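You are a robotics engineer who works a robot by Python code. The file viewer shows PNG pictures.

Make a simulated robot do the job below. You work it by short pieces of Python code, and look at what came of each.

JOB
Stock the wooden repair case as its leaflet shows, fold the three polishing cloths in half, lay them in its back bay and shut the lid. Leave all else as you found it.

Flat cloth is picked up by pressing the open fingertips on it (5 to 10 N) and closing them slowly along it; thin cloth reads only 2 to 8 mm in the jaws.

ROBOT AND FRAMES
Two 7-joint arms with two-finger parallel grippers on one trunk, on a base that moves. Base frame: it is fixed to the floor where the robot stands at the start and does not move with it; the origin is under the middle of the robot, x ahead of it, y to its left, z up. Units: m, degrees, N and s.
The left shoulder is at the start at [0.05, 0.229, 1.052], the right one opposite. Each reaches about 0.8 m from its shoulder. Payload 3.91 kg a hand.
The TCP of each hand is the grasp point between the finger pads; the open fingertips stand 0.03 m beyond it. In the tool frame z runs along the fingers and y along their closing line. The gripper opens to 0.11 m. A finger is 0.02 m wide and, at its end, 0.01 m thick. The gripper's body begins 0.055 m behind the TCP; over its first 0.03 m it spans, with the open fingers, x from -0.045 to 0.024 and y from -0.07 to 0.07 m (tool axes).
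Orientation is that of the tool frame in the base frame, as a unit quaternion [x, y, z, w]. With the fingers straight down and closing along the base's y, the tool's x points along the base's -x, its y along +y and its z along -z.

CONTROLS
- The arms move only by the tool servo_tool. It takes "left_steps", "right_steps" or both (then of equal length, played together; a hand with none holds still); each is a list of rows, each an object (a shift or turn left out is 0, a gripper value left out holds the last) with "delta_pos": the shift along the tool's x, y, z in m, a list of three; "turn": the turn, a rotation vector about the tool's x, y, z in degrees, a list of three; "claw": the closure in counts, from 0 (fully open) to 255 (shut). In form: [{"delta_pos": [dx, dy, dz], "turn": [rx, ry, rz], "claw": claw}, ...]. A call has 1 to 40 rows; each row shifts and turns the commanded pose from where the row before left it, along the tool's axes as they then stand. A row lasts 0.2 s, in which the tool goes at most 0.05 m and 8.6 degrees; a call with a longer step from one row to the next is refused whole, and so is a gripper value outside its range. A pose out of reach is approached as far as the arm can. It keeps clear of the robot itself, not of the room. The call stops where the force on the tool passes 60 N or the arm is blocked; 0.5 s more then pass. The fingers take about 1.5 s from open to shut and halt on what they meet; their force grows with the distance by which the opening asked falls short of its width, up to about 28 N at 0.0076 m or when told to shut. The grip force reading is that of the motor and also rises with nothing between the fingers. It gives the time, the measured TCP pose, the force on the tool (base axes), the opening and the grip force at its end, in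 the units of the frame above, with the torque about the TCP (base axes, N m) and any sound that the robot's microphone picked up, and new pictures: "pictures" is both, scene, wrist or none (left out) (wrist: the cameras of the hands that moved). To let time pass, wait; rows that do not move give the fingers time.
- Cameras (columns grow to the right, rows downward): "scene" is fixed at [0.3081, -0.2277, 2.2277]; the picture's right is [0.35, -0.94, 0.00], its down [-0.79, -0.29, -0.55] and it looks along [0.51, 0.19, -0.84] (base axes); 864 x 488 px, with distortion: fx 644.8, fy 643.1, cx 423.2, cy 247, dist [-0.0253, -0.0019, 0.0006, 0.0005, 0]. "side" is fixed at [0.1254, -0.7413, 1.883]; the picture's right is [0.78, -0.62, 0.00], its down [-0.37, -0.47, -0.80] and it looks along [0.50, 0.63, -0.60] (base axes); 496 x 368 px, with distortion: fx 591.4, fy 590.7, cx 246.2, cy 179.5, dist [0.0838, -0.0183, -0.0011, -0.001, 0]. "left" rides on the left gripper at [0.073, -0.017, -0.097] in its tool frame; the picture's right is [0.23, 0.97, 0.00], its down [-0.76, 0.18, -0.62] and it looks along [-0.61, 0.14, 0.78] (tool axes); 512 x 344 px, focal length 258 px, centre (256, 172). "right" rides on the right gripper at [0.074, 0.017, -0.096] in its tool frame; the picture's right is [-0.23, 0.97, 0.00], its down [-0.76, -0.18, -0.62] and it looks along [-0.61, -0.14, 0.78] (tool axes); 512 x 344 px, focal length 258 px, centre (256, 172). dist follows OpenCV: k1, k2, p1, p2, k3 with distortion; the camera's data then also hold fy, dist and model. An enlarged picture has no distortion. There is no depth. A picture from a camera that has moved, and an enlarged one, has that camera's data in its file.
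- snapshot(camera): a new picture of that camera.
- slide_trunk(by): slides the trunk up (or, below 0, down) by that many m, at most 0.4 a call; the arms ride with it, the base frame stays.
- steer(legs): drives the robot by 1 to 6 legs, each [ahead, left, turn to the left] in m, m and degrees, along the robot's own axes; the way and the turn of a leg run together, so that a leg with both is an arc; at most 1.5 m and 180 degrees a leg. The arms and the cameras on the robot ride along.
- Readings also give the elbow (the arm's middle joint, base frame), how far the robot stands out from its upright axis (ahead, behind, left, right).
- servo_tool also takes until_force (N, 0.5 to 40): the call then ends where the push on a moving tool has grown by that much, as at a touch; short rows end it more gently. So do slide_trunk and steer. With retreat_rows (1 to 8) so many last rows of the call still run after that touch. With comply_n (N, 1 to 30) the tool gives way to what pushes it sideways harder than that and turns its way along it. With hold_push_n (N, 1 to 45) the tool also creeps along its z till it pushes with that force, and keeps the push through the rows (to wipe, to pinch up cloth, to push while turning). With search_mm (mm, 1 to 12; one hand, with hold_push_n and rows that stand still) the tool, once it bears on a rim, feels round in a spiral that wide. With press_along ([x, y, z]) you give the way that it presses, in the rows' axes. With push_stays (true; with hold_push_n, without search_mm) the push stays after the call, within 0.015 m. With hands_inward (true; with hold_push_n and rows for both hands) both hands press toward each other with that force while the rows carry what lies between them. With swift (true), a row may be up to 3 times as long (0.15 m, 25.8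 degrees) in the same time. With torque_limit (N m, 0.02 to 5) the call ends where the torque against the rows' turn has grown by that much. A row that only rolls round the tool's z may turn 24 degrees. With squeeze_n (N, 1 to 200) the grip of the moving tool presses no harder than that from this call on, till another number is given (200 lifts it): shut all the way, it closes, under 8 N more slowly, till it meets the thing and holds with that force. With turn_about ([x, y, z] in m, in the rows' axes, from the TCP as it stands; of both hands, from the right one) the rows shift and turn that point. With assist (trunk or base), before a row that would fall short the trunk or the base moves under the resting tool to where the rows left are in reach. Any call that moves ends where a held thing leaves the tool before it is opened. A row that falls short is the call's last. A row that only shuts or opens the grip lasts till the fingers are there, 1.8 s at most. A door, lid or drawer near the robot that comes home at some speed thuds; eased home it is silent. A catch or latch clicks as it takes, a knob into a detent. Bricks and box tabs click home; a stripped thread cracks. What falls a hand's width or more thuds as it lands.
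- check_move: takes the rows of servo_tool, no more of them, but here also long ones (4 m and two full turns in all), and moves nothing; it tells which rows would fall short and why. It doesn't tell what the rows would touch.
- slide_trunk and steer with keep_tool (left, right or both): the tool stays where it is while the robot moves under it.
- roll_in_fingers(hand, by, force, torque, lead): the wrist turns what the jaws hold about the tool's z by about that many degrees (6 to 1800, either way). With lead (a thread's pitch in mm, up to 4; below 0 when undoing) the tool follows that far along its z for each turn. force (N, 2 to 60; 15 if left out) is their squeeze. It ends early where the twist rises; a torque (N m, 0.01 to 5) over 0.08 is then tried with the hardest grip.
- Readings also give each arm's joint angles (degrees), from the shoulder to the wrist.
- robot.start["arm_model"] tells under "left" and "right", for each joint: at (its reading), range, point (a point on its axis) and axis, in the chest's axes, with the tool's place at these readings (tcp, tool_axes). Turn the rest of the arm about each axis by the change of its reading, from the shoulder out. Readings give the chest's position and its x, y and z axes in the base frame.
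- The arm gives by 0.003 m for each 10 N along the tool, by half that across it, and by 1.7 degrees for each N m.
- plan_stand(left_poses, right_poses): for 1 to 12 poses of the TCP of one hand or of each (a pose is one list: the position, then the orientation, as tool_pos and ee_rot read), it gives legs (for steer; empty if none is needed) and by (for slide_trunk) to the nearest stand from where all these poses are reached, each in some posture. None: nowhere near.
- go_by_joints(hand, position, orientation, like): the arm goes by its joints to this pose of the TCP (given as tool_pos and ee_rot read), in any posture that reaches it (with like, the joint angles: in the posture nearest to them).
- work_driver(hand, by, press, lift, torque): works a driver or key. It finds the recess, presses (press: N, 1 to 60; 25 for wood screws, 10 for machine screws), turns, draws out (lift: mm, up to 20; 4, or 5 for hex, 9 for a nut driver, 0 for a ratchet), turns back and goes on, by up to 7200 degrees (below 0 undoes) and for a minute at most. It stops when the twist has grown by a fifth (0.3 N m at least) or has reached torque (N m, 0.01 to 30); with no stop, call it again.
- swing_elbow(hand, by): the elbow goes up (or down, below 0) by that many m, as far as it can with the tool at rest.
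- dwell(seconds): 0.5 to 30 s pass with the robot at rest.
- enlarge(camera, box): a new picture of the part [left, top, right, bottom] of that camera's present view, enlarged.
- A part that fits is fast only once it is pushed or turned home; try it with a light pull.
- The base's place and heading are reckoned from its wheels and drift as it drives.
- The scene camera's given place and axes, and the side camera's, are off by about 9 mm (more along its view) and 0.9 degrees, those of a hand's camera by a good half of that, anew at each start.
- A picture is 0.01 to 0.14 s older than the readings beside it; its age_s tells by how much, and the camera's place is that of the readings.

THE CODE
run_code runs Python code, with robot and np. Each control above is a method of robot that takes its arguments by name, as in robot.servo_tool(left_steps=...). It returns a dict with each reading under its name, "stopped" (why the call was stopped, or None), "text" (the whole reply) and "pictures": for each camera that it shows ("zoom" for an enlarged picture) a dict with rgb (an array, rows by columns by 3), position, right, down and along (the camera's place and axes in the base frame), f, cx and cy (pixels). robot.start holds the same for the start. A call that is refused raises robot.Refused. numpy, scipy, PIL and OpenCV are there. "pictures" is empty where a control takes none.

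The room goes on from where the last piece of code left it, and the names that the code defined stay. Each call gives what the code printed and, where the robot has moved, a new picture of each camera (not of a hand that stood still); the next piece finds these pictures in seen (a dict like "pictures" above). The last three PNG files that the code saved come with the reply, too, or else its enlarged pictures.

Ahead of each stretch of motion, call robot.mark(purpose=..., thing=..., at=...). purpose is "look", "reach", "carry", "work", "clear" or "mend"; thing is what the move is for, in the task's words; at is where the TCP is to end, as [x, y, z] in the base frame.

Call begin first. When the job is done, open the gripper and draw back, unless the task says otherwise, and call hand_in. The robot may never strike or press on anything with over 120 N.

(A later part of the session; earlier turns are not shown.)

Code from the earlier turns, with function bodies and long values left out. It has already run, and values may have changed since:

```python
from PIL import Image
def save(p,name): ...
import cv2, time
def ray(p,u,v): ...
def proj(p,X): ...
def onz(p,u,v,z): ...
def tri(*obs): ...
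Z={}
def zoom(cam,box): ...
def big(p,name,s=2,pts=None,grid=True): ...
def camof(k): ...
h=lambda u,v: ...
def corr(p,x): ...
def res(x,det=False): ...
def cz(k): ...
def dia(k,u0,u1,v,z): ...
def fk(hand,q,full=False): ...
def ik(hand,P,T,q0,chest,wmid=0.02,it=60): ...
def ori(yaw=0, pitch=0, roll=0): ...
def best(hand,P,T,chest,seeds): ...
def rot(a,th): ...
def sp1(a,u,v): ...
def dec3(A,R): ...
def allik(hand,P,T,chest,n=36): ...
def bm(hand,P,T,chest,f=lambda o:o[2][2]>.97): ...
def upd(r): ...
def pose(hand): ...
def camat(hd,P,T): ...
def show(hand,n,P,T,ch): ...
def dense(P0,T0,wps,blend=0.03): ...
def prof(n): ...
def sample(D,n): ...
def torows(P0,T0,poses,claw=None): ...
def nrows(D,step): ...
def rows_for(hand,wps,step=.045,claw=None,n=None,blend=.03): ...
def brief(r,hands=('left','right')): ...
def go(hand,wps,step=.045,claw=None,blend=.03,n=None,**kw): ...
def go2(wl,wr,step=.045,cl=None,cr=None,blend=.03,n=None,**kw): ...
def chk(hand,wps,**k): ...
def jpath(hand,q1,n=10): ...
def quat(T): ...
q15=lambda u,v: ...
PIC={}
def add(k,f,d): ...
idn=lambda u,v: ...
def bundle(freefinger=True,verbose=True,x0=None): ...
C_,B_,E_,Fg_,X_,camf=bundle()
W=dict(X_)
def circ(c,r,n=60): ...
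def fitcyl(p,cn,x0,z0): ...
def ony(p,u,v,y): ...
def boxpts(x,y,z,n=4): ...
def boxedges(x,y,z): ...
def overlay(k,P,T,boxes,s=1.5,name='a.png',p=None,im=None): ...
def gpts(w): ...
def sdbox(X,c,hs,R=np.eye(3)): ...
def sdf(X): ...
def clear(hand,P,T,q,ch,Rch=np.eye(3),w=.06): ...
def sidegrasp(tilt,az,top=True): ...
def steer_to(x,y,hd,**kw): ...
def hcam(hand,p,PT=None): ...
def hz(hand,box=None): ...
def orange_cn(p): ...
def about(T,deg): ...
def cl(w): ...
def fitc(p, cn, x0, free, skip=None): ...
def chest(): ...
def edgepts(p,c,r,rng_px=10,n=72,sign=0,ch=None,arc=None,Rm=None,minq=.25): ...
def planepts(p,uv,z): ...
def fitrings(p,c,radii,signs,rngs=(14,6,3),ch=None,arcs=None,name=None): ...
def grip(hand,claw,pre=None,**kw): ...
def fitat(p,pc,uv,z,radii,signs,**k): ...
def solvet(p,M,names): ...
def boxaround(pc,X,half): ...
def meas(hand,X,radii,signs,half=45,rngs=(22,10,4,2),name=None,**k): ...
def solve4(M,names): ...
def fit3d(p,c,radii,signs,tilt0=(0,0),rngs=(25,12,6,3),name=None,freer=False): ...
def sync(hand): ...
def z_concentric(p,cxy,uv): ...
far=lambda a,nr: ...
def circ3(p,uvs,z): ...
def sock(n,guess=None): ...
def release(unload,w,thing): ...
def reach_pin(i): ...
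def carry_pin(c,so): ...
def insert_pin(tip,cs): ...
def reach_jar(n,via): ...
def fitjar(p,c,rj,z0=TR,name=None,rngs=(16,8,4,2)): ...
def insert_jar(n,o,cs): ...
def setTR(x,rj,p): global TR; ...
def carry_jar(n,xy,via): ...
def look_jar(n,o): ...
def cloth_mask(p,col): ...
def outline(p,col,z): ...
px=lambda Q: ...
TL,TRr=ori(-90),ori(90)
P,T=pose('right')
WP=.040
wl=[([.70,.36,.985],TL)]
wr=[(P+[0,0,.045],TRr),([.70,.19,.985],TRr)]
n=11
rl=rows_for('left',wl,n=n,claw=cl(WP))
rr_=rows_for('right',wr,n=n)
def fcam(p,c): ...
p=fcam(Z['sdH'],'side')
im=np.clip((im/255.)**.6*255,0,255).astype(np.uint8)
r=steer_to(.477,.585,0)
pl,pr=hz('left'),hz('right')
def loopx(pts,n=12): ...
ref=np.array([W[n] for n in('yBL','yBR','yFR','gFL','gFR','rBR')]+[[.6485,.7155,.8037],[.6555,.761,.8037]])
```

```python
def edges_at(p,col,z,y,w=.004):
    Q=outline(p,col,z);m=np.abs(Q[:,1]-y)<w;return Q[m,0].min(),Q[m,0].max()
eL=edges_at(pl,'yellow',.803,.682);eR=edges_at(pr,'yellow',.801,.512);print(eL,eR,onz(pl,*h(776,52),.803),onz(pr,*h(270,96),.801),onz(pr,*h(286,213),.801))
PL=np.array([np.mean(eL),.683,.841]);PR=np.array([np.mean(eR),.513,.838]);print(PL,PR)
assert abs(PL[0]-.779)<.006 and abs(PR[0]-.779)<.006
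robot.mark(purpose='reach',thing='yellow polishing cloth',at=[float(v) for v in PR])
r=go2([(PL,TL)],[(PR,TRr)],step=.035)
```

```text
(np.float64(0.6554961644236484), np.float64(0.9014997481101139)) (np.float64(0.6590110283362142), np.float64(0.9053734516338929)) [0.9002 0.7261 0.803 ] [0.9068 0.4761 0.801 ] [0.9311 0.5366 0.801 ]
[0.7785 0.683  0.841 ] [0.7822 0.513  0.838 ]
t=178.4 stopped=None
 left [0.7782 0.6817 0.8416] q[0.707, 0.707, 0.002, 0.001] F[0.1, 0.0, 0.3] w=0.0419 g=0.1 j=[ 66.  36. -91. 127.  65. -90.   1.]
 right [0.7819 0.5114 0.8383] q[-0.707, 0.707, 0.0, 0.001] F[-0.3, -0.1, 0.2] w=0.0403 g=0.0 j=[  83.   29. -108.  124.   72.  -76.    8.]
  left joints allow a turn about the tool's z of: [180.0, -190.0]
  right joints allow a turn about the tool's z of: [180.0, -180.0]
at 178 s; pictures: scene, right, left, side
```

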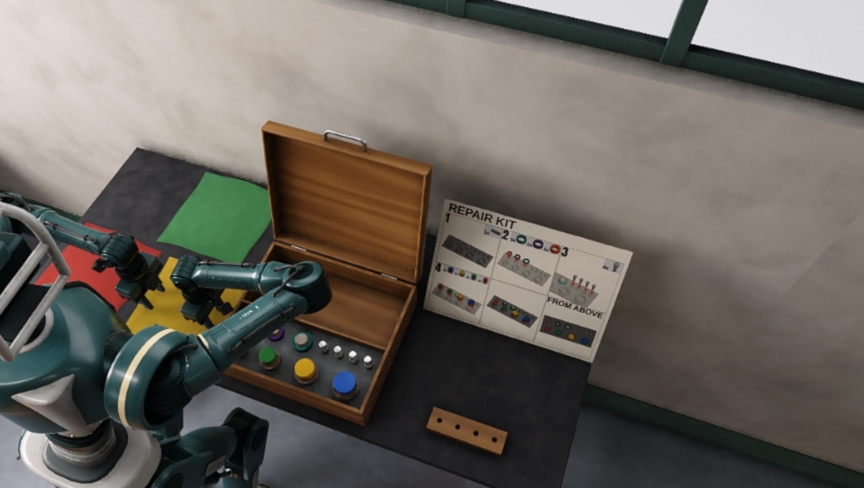

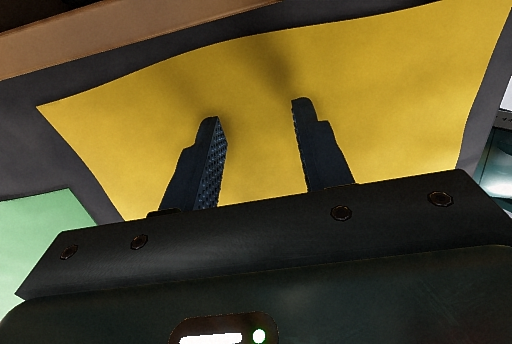

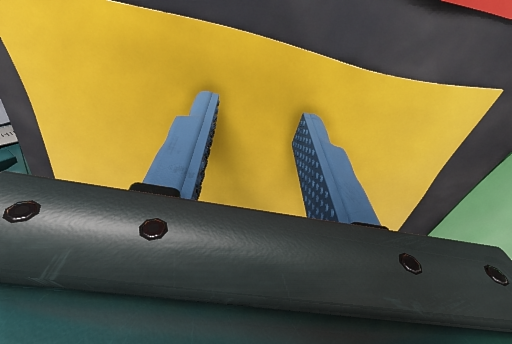

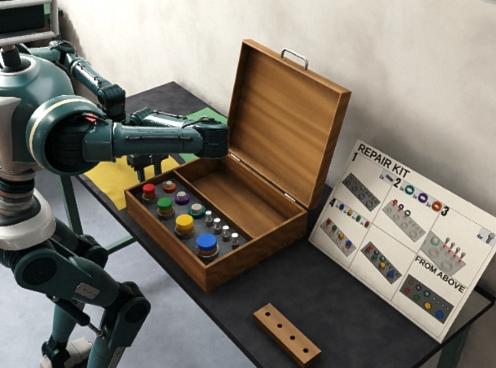

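```python
def pinch(hands=('left','right'),w0=WP,push=7,nst=5,nc=8):
    rows=[{'delta_pos':[0,0,0]} for _ in range(nst)]+[{'claw':cl(w0*(1-(i+1)/nc))} for i in range(nc)]+[{'claw':255}]
    r=upd(robot.servo_tool(**{hd+'_steps':rows for hd in hands},hold_push_n=push,squeeze_n=200));brief(r);return r
robot.mark(purpose='work',thing='yellow polishing cloth',at=[.782,.512,.831])
r=pinch()
big(hz('left',[130,40,400,221]),'a.png');big(hz('right',[130,40,400,221]),'b.png')
```

```text
t=183.6 stopped=None
 left [0.7794 0.6823 0.8326] q[0.708, 0.706, 0.003, 0.003] F[2.2, -1.1, 8.3] w=0.0 g=21.8 j=[ 65.  36. -92. 126.  64. -88.   0.]
 right [0.7819 0.5125 0.8314] q[-0.707, 0.707, -0.001, 0.002] F[-0.3, -0.7, 4.9] w=0.0023 g=27.7 j=[  82.   29. -109.  123.   71.  -75.    8.]
  left joints allow a turn about the tool's z of: [180.0, -190.0]
  right joints allow a turn about the tool's z of: [190.0, -180.0]
at 184 s; pictures: scene, right, left, side, a.png, b.png
```

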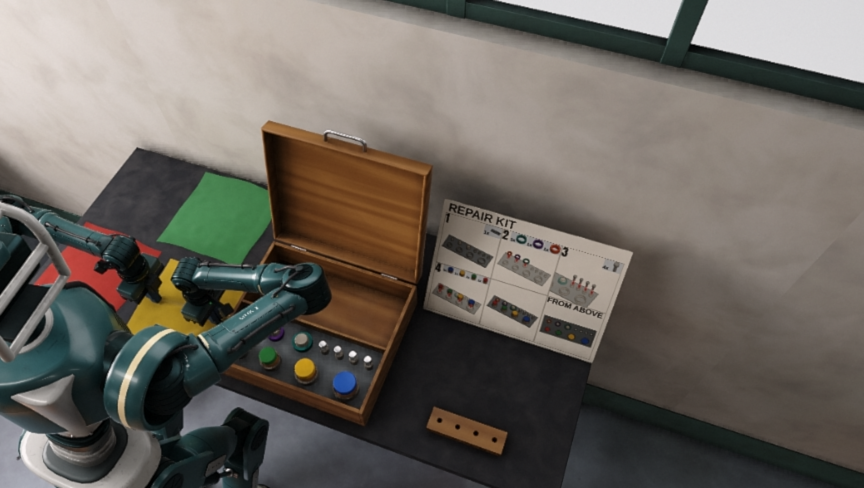

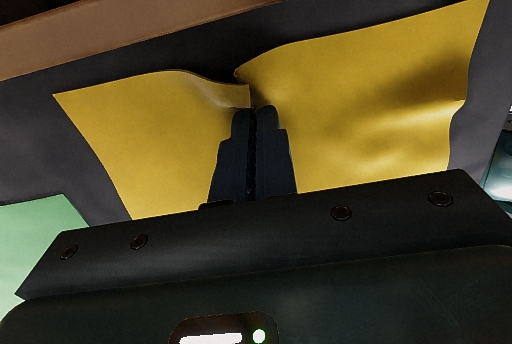

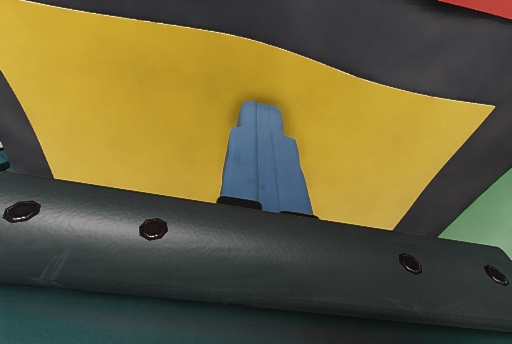

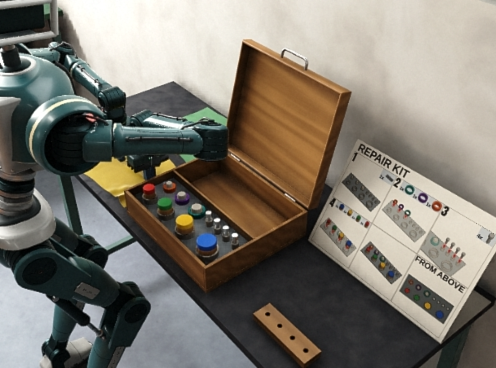

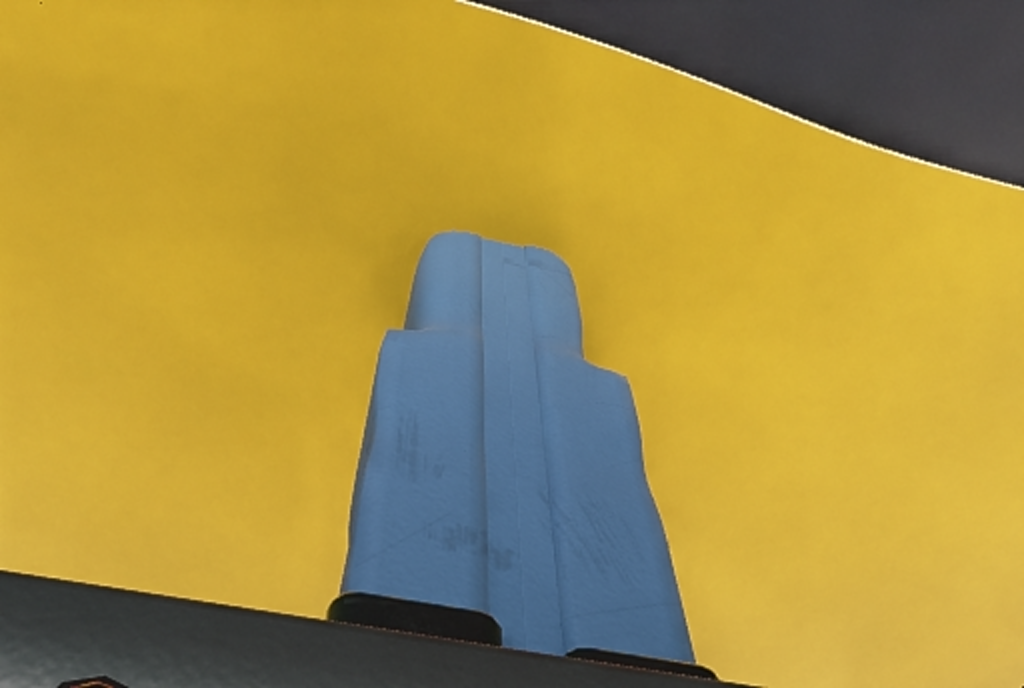

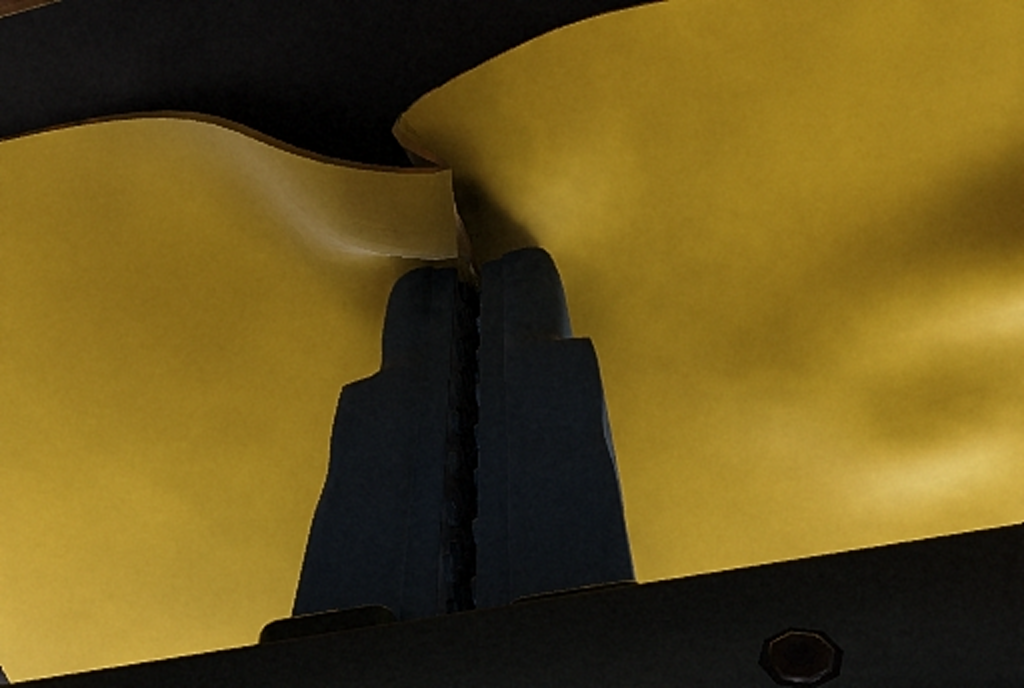

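```python
pl2=hz('left');pr2=hz('right')
print('BL corner now',onz(pl2,495,106,.803),'BR',onz(pr2,53,95,.801))
im=np.full((500,500,3),255,np.uint8);px=lambda Q:np.stack([(.76-Q[:,1])*1500,(.94-Q[:,0])*1500],1).astype(np.int32)
for p,z,cc in((pl,.803,(0,0,255)),(pr,.801,(0,0,255)),(pl2,.803,(255,0,0)),(pr2,.801,(255,0,0))):
    hsv=cv2.cvtColor(p['rgb'],cv2.COLOR_RGB2HSV);m=((hsv[...,0]>15)&(hsv[...,0]<34)&(hsv[...,1]>150)&(hsv[...,2]>50)).astype(np.uint8)
    cn=max(cv2.findContours(m,cv2.RETR_EXTERNAL,cv2.CHAIN_APPROX_NONE)[0],key=cv2.contourArea)[:,0].astype(float);cv2.polylines(im,[px(planepts(p,cn,z)[:,:2])],True,cc,1)
Image.fromarray(im).resize((900,900)).save('a.png');print(r['text'])
save(zoom('side',[70,130,190,220]),'b.png');save(zoom('scene',[100,240,270,350]),'c.png')
```

```text
BL corner now [0.8943 0.7183 0.803 ] BR [0.8853 0.4714 0.801 ]
time: 183.6
left_tool_pos: [0.7794, 0.6823, 0.8326]
left_ee_rot: [0.708, 0.706, 0.003, 0.003]
left_wrist_force: [2.2, -1.1, 8.3]
left_mean force: [1.55, -0.22, 5.89]
left_wrist_torque: [0.1, -0.05, -0.02]
left_width: 0.0
left_grasp_force: 21.8
left_joint angles: [65.0, 36.0, -91.8, 125.8, 63.5, -88.5, 0.3]
left_elbow: [0.762, 0.9819, 1.0389]
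right_tool_pos: [0.7819, 0.5125, 0.8314]
right_ee_rot: [-0.707, 0.707, -0.001, 0.002]
right_wrist_force: [-0.3, -0.7, 4.9]
right_mean force: [0.12, -0.59, 6.1]
right_wrist_torque: [0.01, -0.04, -0.01]
right_width: 0.0023
right_grasp_force: 27.7
right_joint angles: [81.8, 29.1, -108.7, 123.1, 70.9, -75.3, 7.7]
right_elbow: [0.8011, 0.224, 1.1041]
left joints allow a turn about the tool's z of: [180.0, -190.0]
right joints allow a turn about the tool's z of: [190.0, -180.0]
trunk travel left (down, up): [-0.37, 0.133]
robot x, y, heading: [0.471, 0.5876, -0.0]
stands out: [0.39, 0.3, 0.45, 0.43]
chest position: [0.4746, 0.587, 1.1501]
chest axes: [[1.0, 0.0003, 0.0005], [-0.0003, 1.0, 0.0002], [-0.0005, -0.0002, 1.0]]
at 184 s; pictures: a.png, b.png, c.png
```

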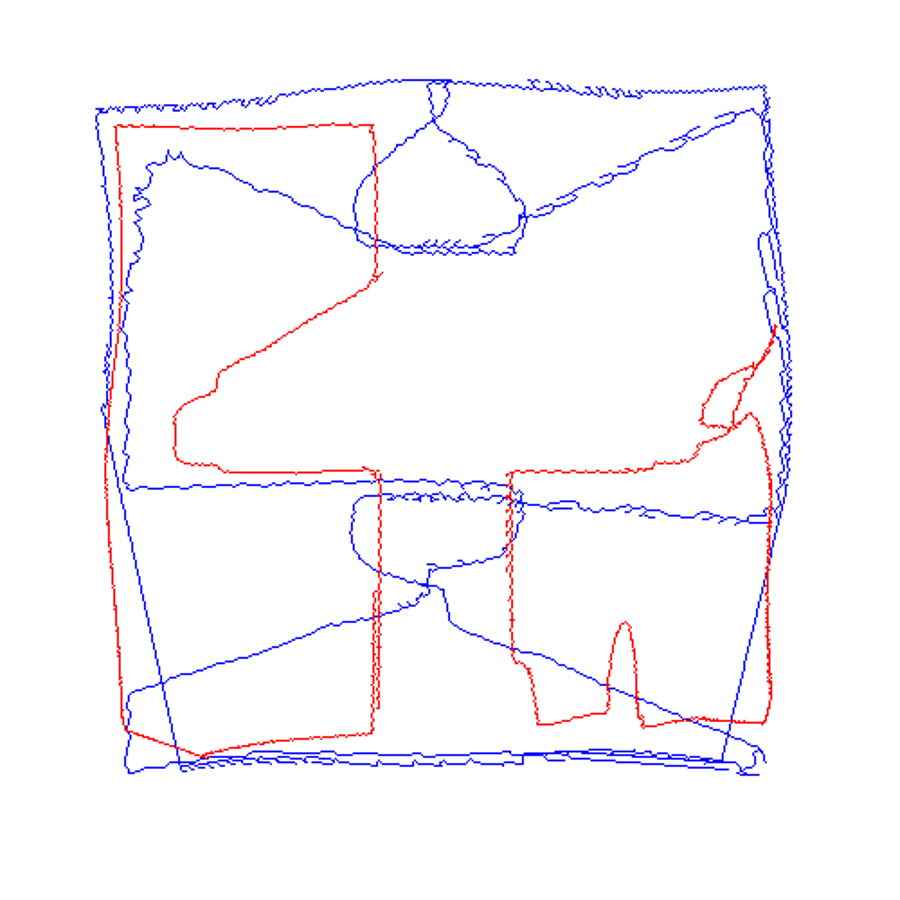

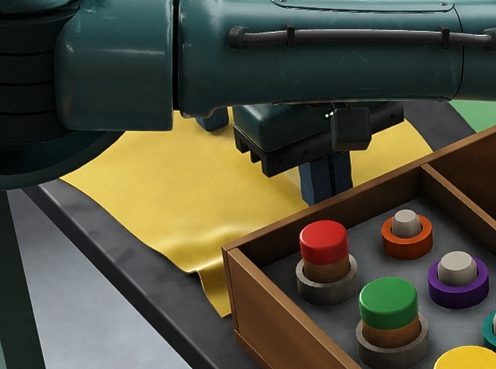

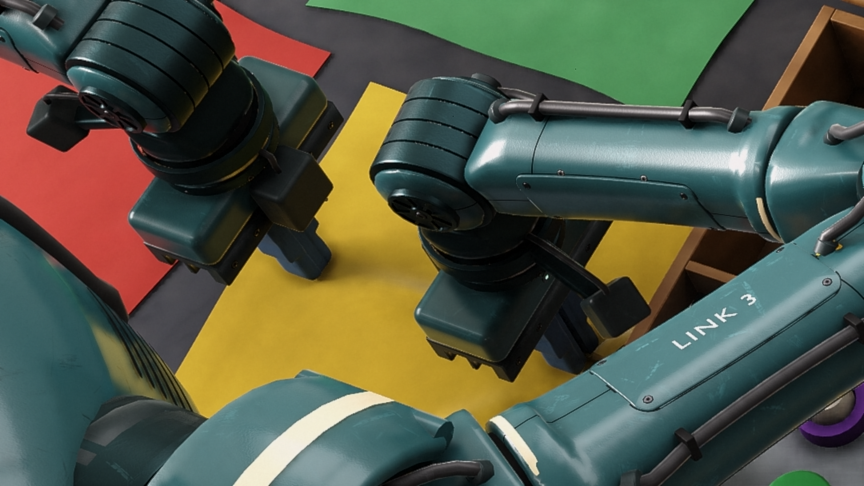

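```python
robot.mark(purpose='mend',thing='yellow polishing cloth',at=[.779,.693,.832])
Q=outline(pl2,'yellow',.803);print('edge y at mid',Q[np.abs(Q[:,0]-.779)<.004,1].max())
P,T=pose('left')
rows=torows(P,T,[(P+[0,.004,.008],TL),(np.array([.779,.693,.840]),TL)])+[{'claw':cl(.04)}]
r=upd(robot.servo_tool(left_steps=rows));brief(r,('left',))
r=pinch(('left',),push=9)
print(r['left_wrist_torque']);big(hz('left',[130,40,400,221]),'a.png')
```

```text
edge y at mid 0.720745552252486
t=185.6 stopped=None
 left [0.7779 0.6929 0.8369] q[0.706, 0.708, -0.002, -0.002] F[-0.5, -0.5, 0.7] w=0.0399 g=0.0 j=[ 65.  38. -91. 127.  65. -89.  -1.]
  left joints allow a turn about the tool's z of: [180.0, -190.0]
t=190.2 stopped=None
 left [0.7792 0.6923 0.8326] q[0.705, 0.709, 0.001, 0.001] F[1.7, 0.0, 10.7] w=0.0026 g=27.8 j=[ 65.  38. -92. 127.  64. -88.  -0.]
 right [0.7819 0.5125 0.8314] q[-0.707, 0.707, -0.001, 0.001] F[-0.2, -0.9, 4.7] w=0.0023 g=28.0 j=[  82.   29. -109.  123.   71.  -75.    8.]
  left joints allow a turn about the tool's z of: [180.0, -190.0]
[0.13, -0.1, -0.01]
at 190 s; pictures: scene, left, side, a.png
```

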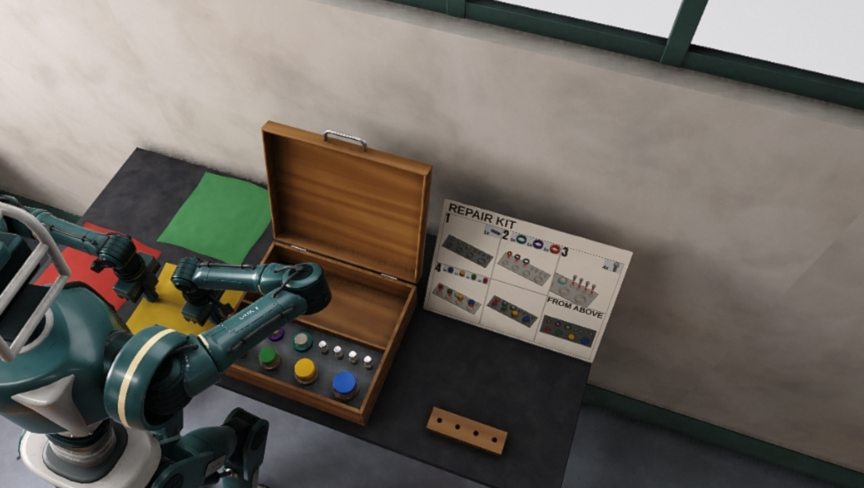

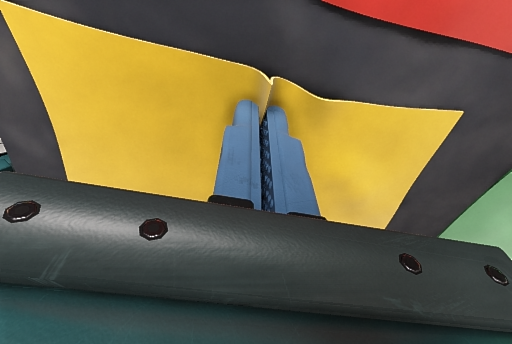

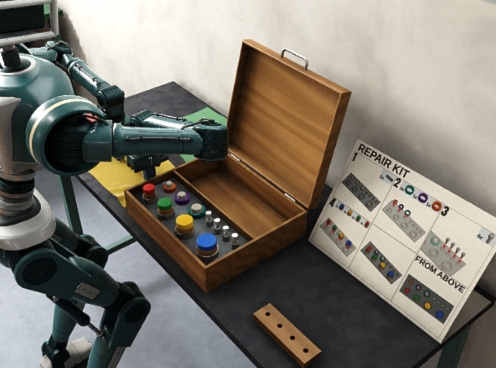

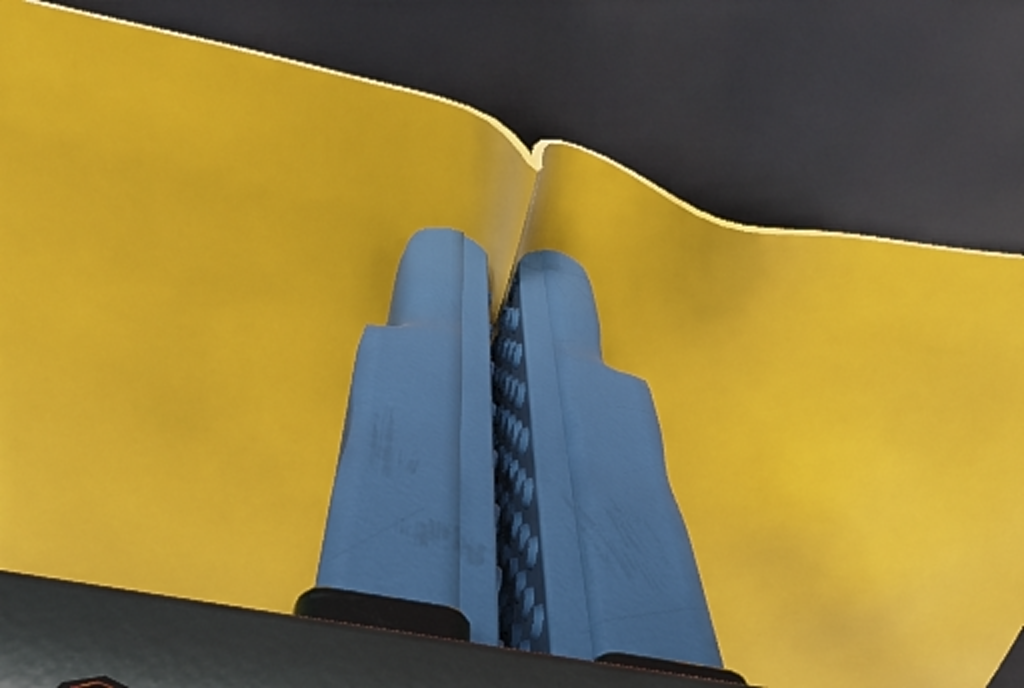

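```python
robot.mark(purpose='work',thing='yellow polishing cloth',at=[.765,.512,.955])
def both(deltas,step=.025,blend=.02,**k):
    Pl,_=pose('left');Pr,_=pose('right')
    return go2([(Pl+np.array(d),TL) for d in deltas],[(Pr+np.array(d),TRr) for d in deltas],step=step,blend=blend,**k)
r=both([[0,0,.07],[-.015,0,.128]])
save(zoom('side',[60,100,200,205]),'b.png');big(hz('left'),'a.png');big(hz('right'),'c.png')
```

```text
t=192.0 stopped=None
 left [0.7636 0.6928 0.9574] q[0.708, 0.707, -0.004, -0.004] F[-0.1, -0.9, 0.4] w=0.0023 g=28.7 j=[  77.   37.  -78.  135.   86. -100.    6.]
 right [0.7669 0.5116 0.9576] q[-0.706, 0.708, 0.0, 0.002] F[-0.5, 0.7, 0.2] w=0.0023 g=28.3 j=[ 96.  31. -96. 132.  92. -85.  10.]
  left joints allow a turn about the tool's z of: [170.0, -160.0]
  right joints allow a turn about the tool's z of: [160.0, -180.0]
at 193 s; pictures: scene, right, left, side, b.png, a.png, c.png
```

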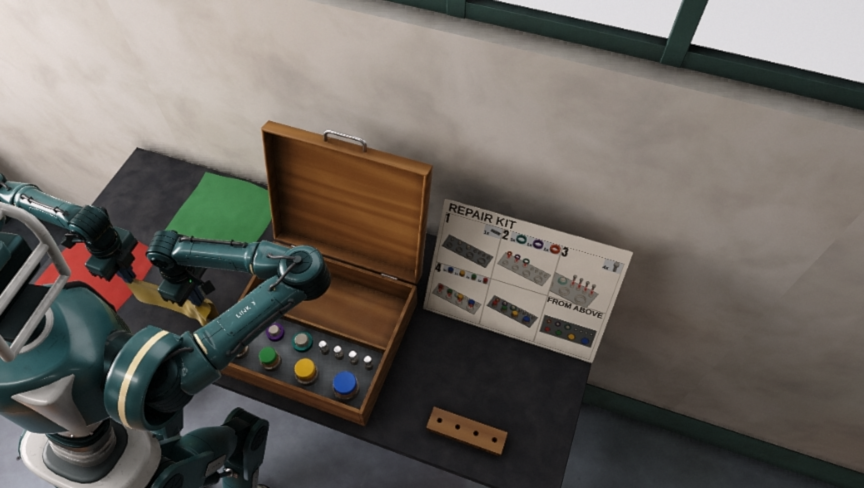

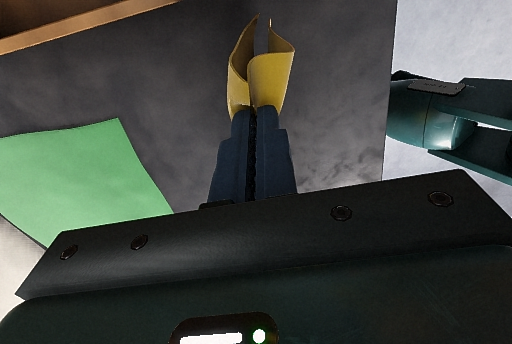

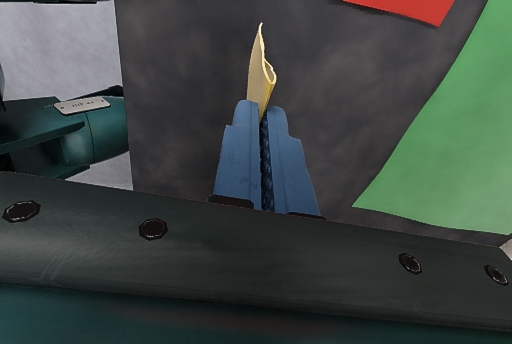

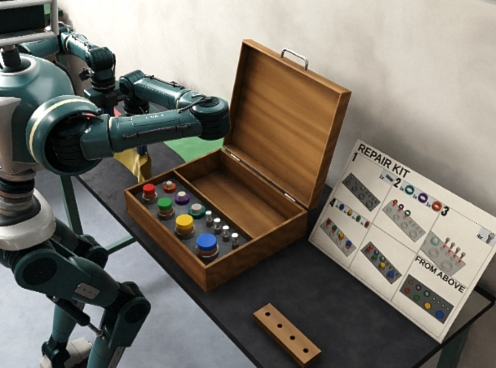

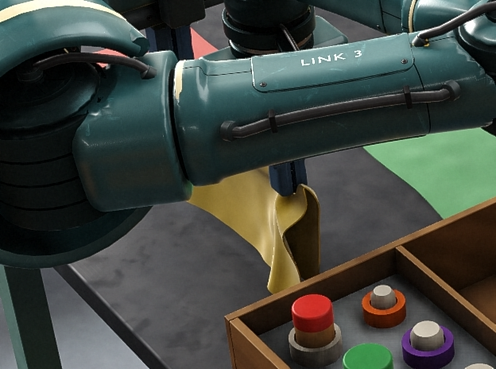

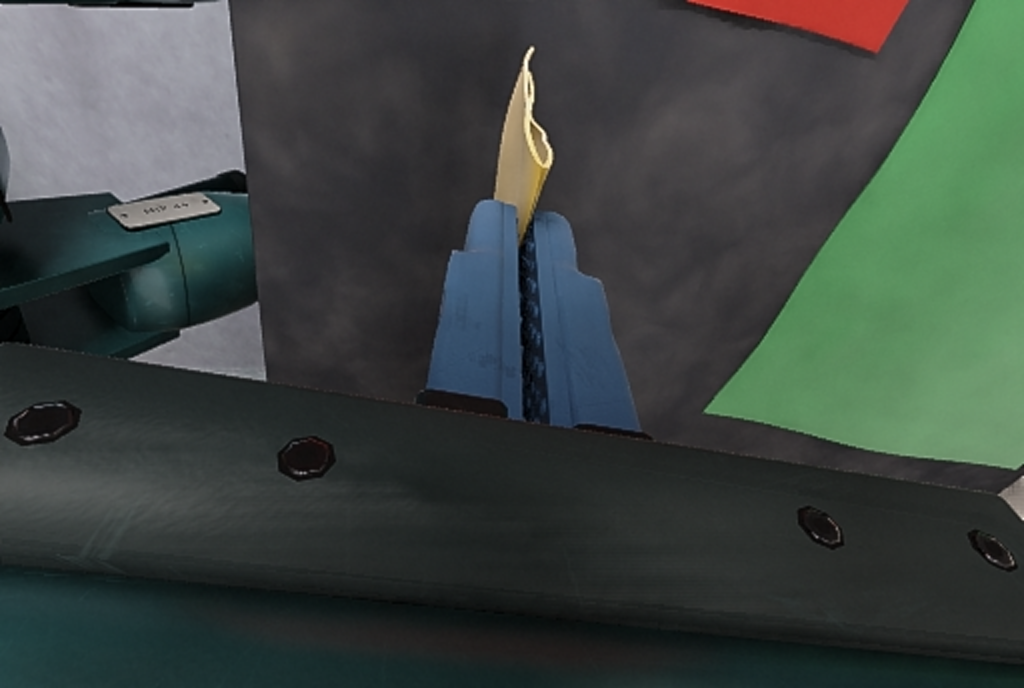

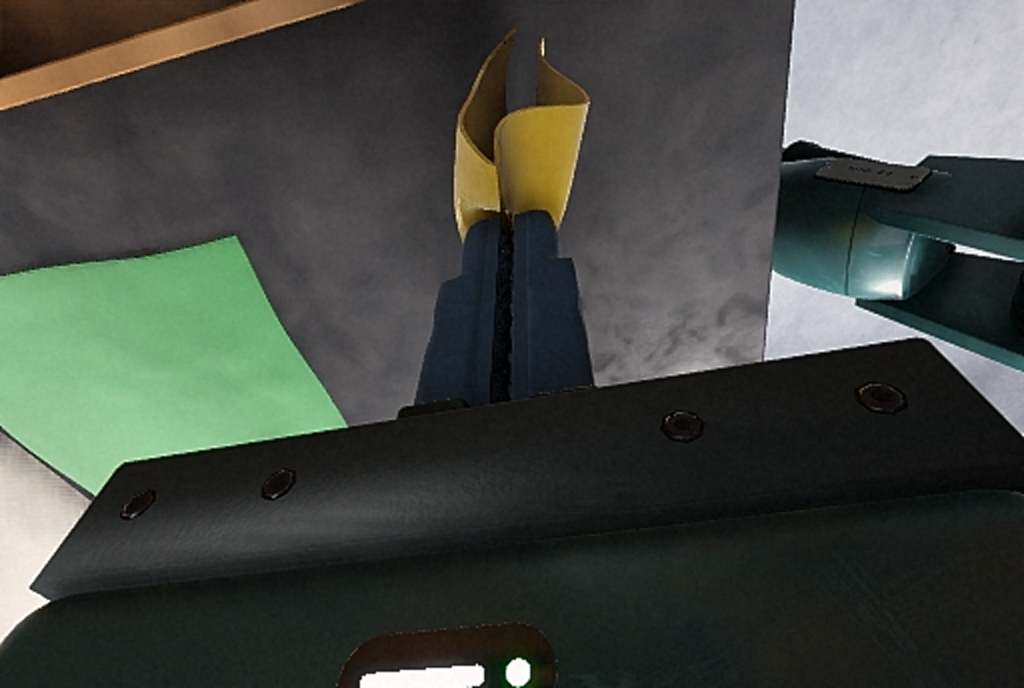

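```python
robot.mark(purpose='work',thing='yellow polishing cloth',at=[.885,.512,.84])
r=both([[.018,0,-.016],[.065,0,-.055],[.118,0,-.116]],step=.02)
big(hz('left'),'a.png');big(hz('right'),'c.png')
```

```text
t=195.9 stopped=None
 left [0.8829 0.6929 0.8414] q[0.708, 0.707, 0.001, -0.002] F[1.0, -0.3, 2.1] w=0.0026 g=27.7 j=[ 69.  34. -87. 106.  71. -87. -18.]
 right [0.8848 0.512  0.8402] q[0.708, -0.707, -0.002, 0.003] F[-0.8, 0.1, 0.8] w=0.0023 g=27.9 j=[  83.   27. -103.  103.   80.  -76.  -12.]
  left joints allow a turn about the tool's z of: [160.0, -200.0]
  right joints allow a turn about the tool's z of: [190.0, -160.0]
at 196 s; pictures: scene, right, left, side, a.png, c.png
```

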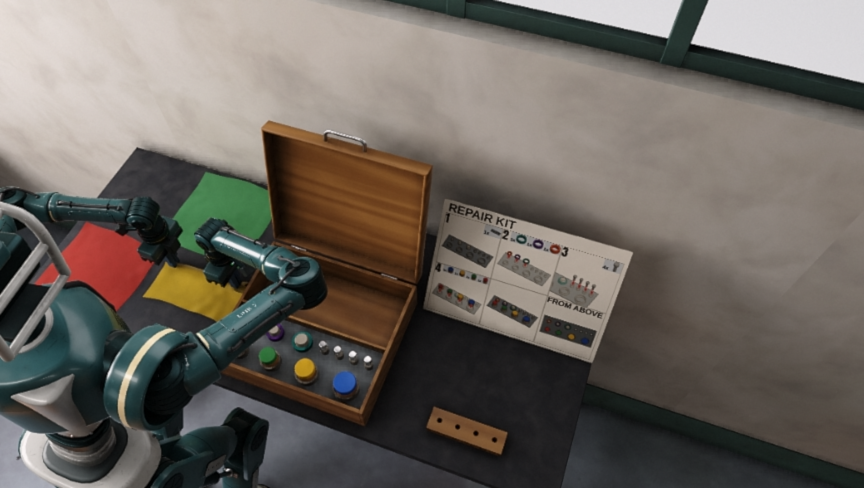

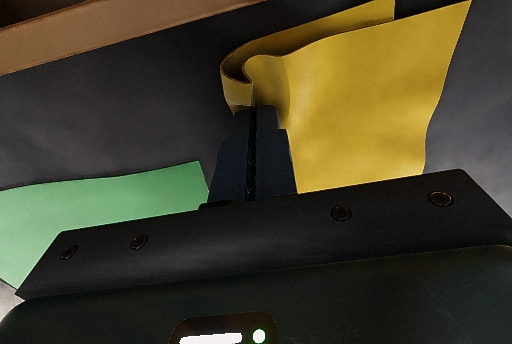

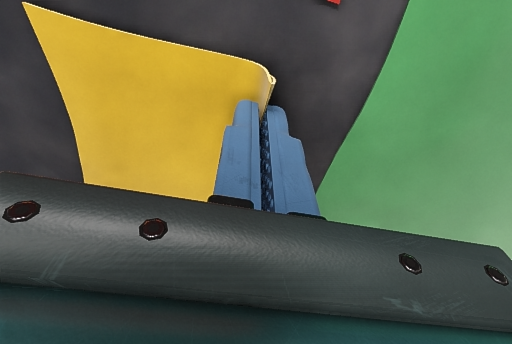

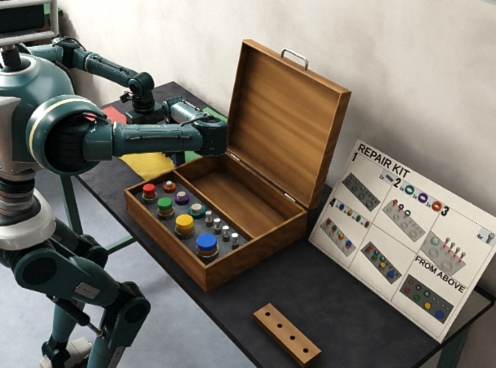

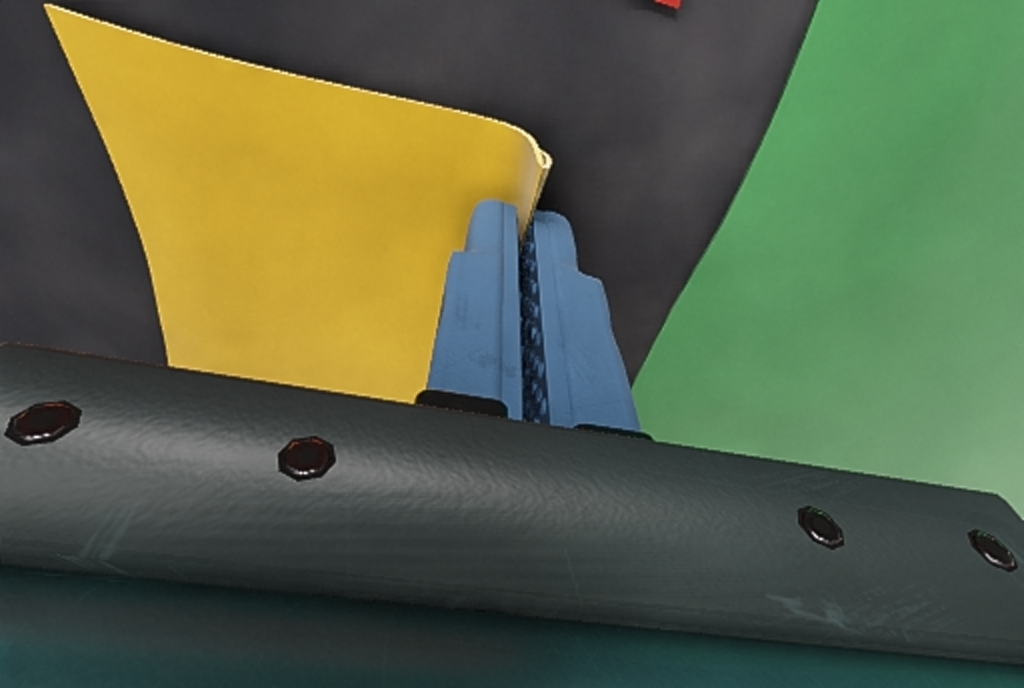

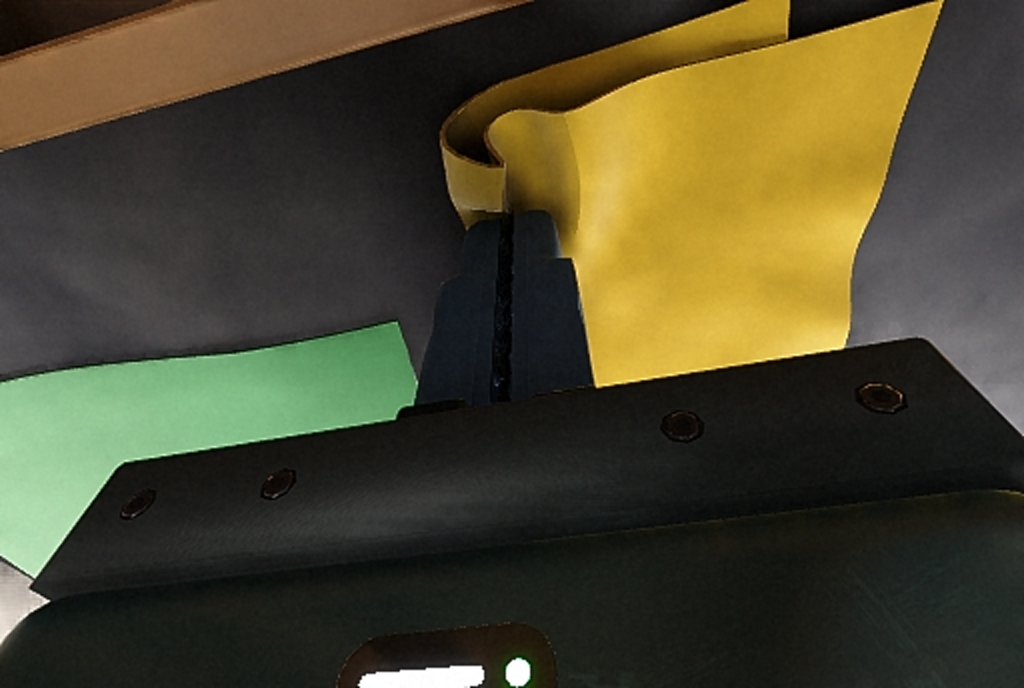

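```python
def letgo(dx,w=.03):
    rows={}
    for hd in('left','right'):
        P,T=pose(hd);rows[hd+'_steps']=torows(P,T,[(P+[dx*(i+1)/3,0,.001*(i+1)],T) for i in range(3)],cl(w))
    r=upd(robot.servo_tool(**rows));brief(r);return r
robot.mark(purpose='clear',thing='yellow polishing cloth',at=[.90,.52,.89])
letgo(.012)
robot.mark(purpose='reach',thing='green polishing cloth',at=[1.06,.565,.832])
Pl,_=pose('left');Pr,_=pose('right')
r=go2([(Pl+[.004,0,.05],TL),([.95,.745,.93],TL)],[(Pr+[.004,0,.05],TRr),([.95,.572,.93],TRr)],cl=cl(WP),cr=cl(WP),step=.035)
pl,pr=hz('left'),hz('right');big(pl,'a.png');big(pr,'b.png')
Z['scP']=zoom('scene',[130,170,330,330]);save(Z['scP'],'c.png')
```

```text
t=197.0 stopped=None
 left [0.8948 0.693  0.8443] q[0.708, 0.706, 0.001, -0.003] F[-0.3, -0.2, 0.5] w=0.0304 g=0.1 j=[ 70.  33. -86. 104.  72. -87. -19.]
 right [0.8963 0.5123 0.8433] q[0.708, -0.707, -0.002, 0.003] F[-0.3, -0.1, 0.6] w=0.0304 g=0.1 j=[  84.   26. -104.  101.   82.  -75.  -14.]
  left joints allow a turn about the tool's z of: [150.0, -210.0]
  right joints allow a turn about the tool's z of: [190.0, -150.0]
t=198.5 stopped=None
 left [0.9493 0.7455 0.9297] q[0.705, 0.709, -0.002, 0.002] F[-0.1, -0.1, 0.7] w=0.0406 g=0.0 j=[ 78.  38. -79.  98.  81. -94. -31.]
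 right [0.9498 0.5718 0.9304] q[0.708, -0.706, -0.001, 0.0] F[-0.4, -0.2, 0.4] w=0.0403 g=0.0 j=[ 90.  15. -96.  85.  91. -84. -20.]
  left joints allow a turn about the tool's z of: [140.0, -210.0]
  right joints allow a turn about the tool's z of: [190.0, -150.0]
at 198 s; pictures: scene, right, left, side, a.png, b.png, c.png
```

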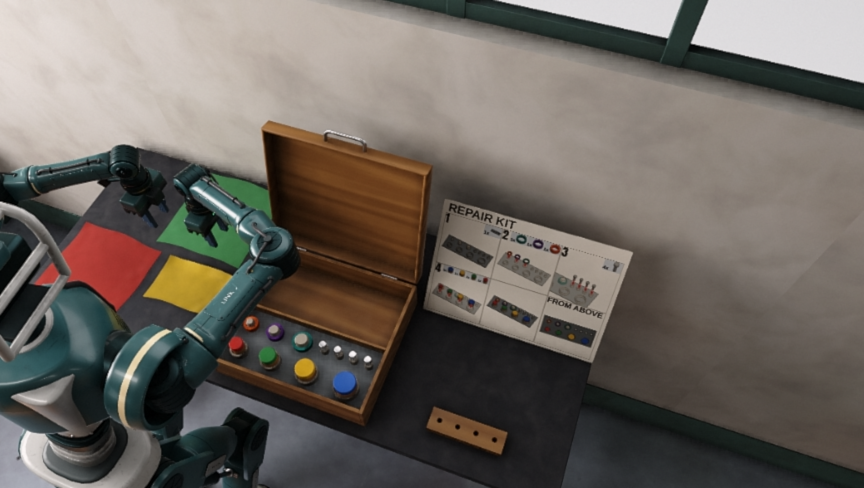

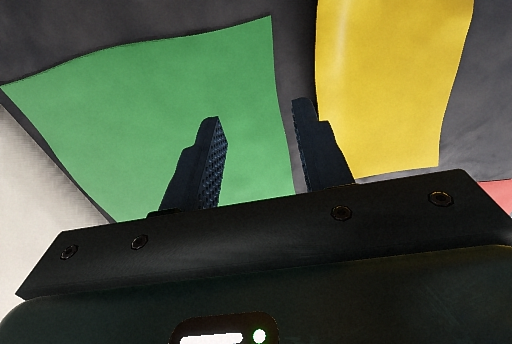

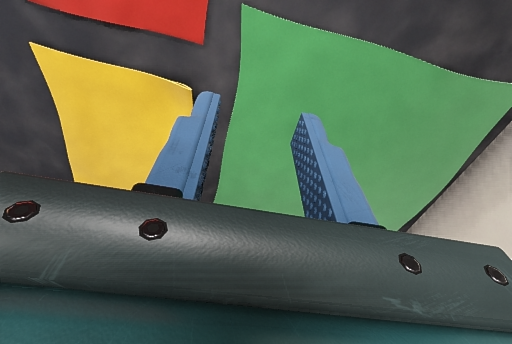

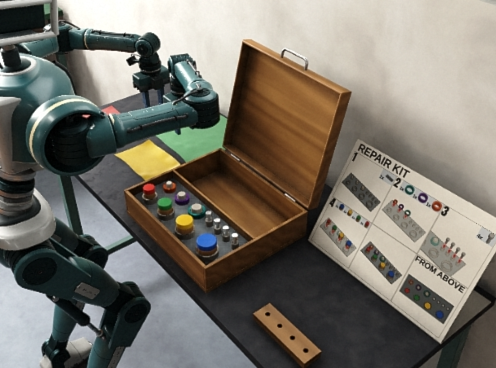

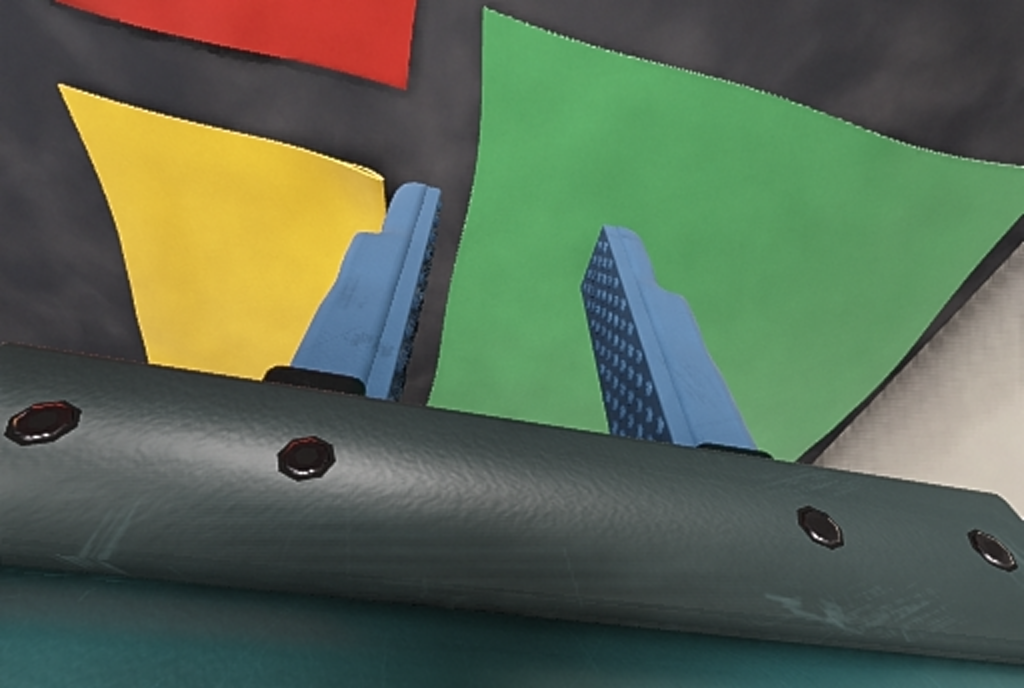

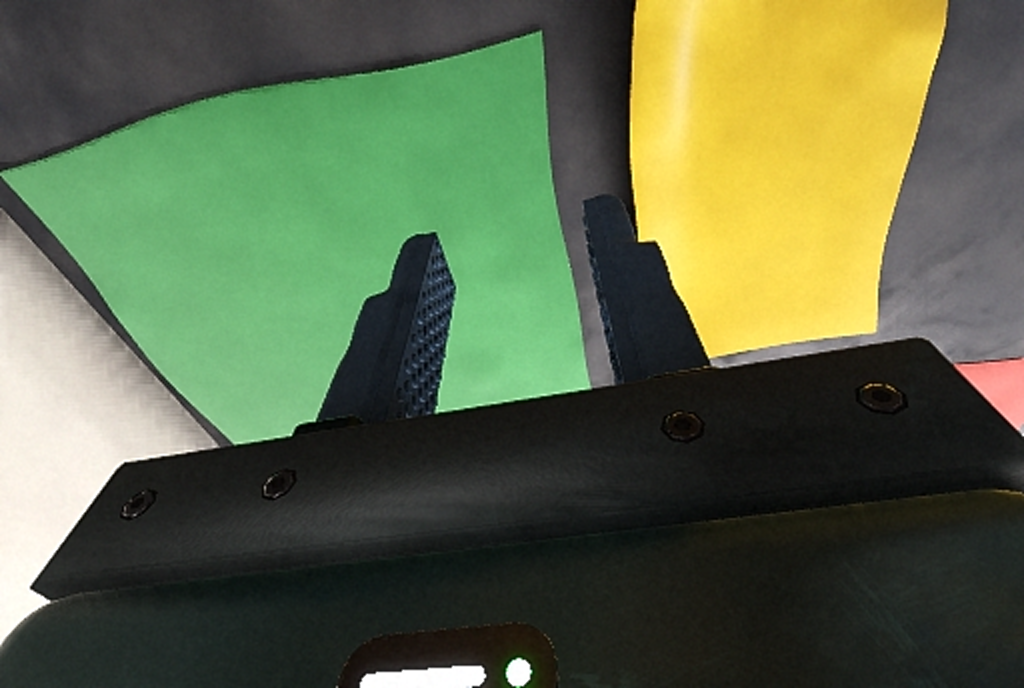

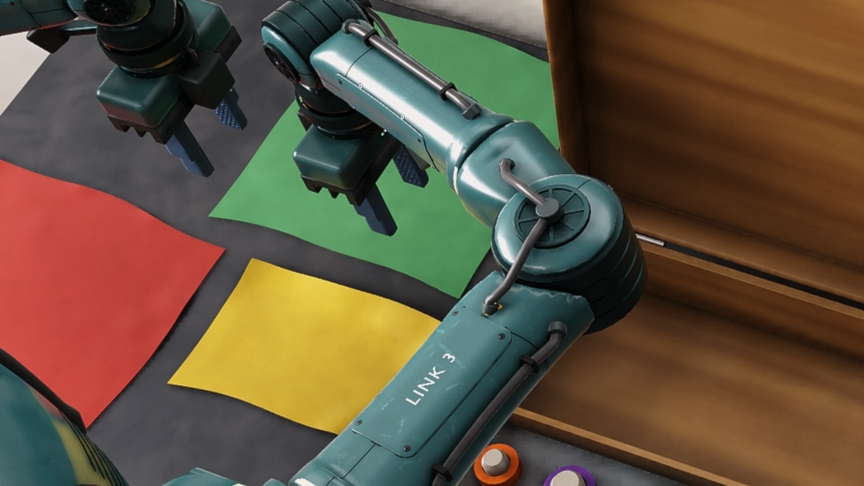

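```python
import inspect
print(pose('left'), pose('right'))
```

```text
(array([0.9493, 0.7455, 0.9297]), array([[-0.0057,  1.    ,  0.    ],
       [ 1.    ,  0.0057, -0.0057],
       [-0.0057, -0.    , -1.    ]])) (array([0.9498, 0.5718, 0.9304]), array([[ 0.0028, -1.    , -0.0014],
       [-1.    , -0.0028,  0.0014],
       [-0.0014,  0.0014, -1.    ]]))
at 198 s; pictures: none, as the robot has not moved
```

```python
pl=hz('left');pr=hz('right')
big(pl,'l.png');big(pr,'r.png')
ps=robot.snapshot(camera='scene')['pictures']['scene'];big(ps,'s.png')
for p in (pl,pr):
    Q=outline(p,'green',.802)
    print(Q.min(0),Q.max(0))
    for y in (.54,.56,.58,.6,.65,.7,.72,.74,.76):
        try: print(y,np.round(edges_at(p,'green',.802,y),4))
        except Exception as e: print(y,'-')
    for x in (.96,1.0,1.06,1.1,1.15):
        m=np.abs(Q[:,0]-x)<.004
        if m.any(): print('x',x,Q[m,1].min().round(4),Q[m,1].max().round(4))
```

```text
[0.9284 0.5808] [1.1862 0.7848]
0.54 -
0.56 -
0.58 [0.9374 1.0458]
0.6 [0.9365 1.1679]
0.65 [0.9356 1.1854]
0.7 [0.9368 1.1838]
0.72 [0.9359 1.182 ]
0.74 [0.9347 1.1808]
0.76 [0.9323 1.1807]
x 0.96 0.5812 0.7828
x 1.0 0.5818 0.7827
x 1.06 0.6769 0.7817
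x 1.1 0.636 0.7786
x 1.15 0.5907 0.7792
[0.9311 0.5268] [1.1863 0.7251]
0.54 [0.9311 1.1818]
0.56 [0.9333 1.1809]
0.58 [0.9361 1.1808]
0.6 [0.9383 1.1829]
0.65 [0.9373 1.1863]
0.7 [0.9388 1.1716]
0.72 [0.9398 1.1559]
0.74 -
0.76 -
x 0.96 0.5343 0.7248
x 1.0 0.5326 0.7247
x 1.06 0.5269 0.6532
x 1.1 0.5277 0.6975
x 1.15 0.5328 0.7127
at 198 s; pictures: l.png, r.png, s.png
```

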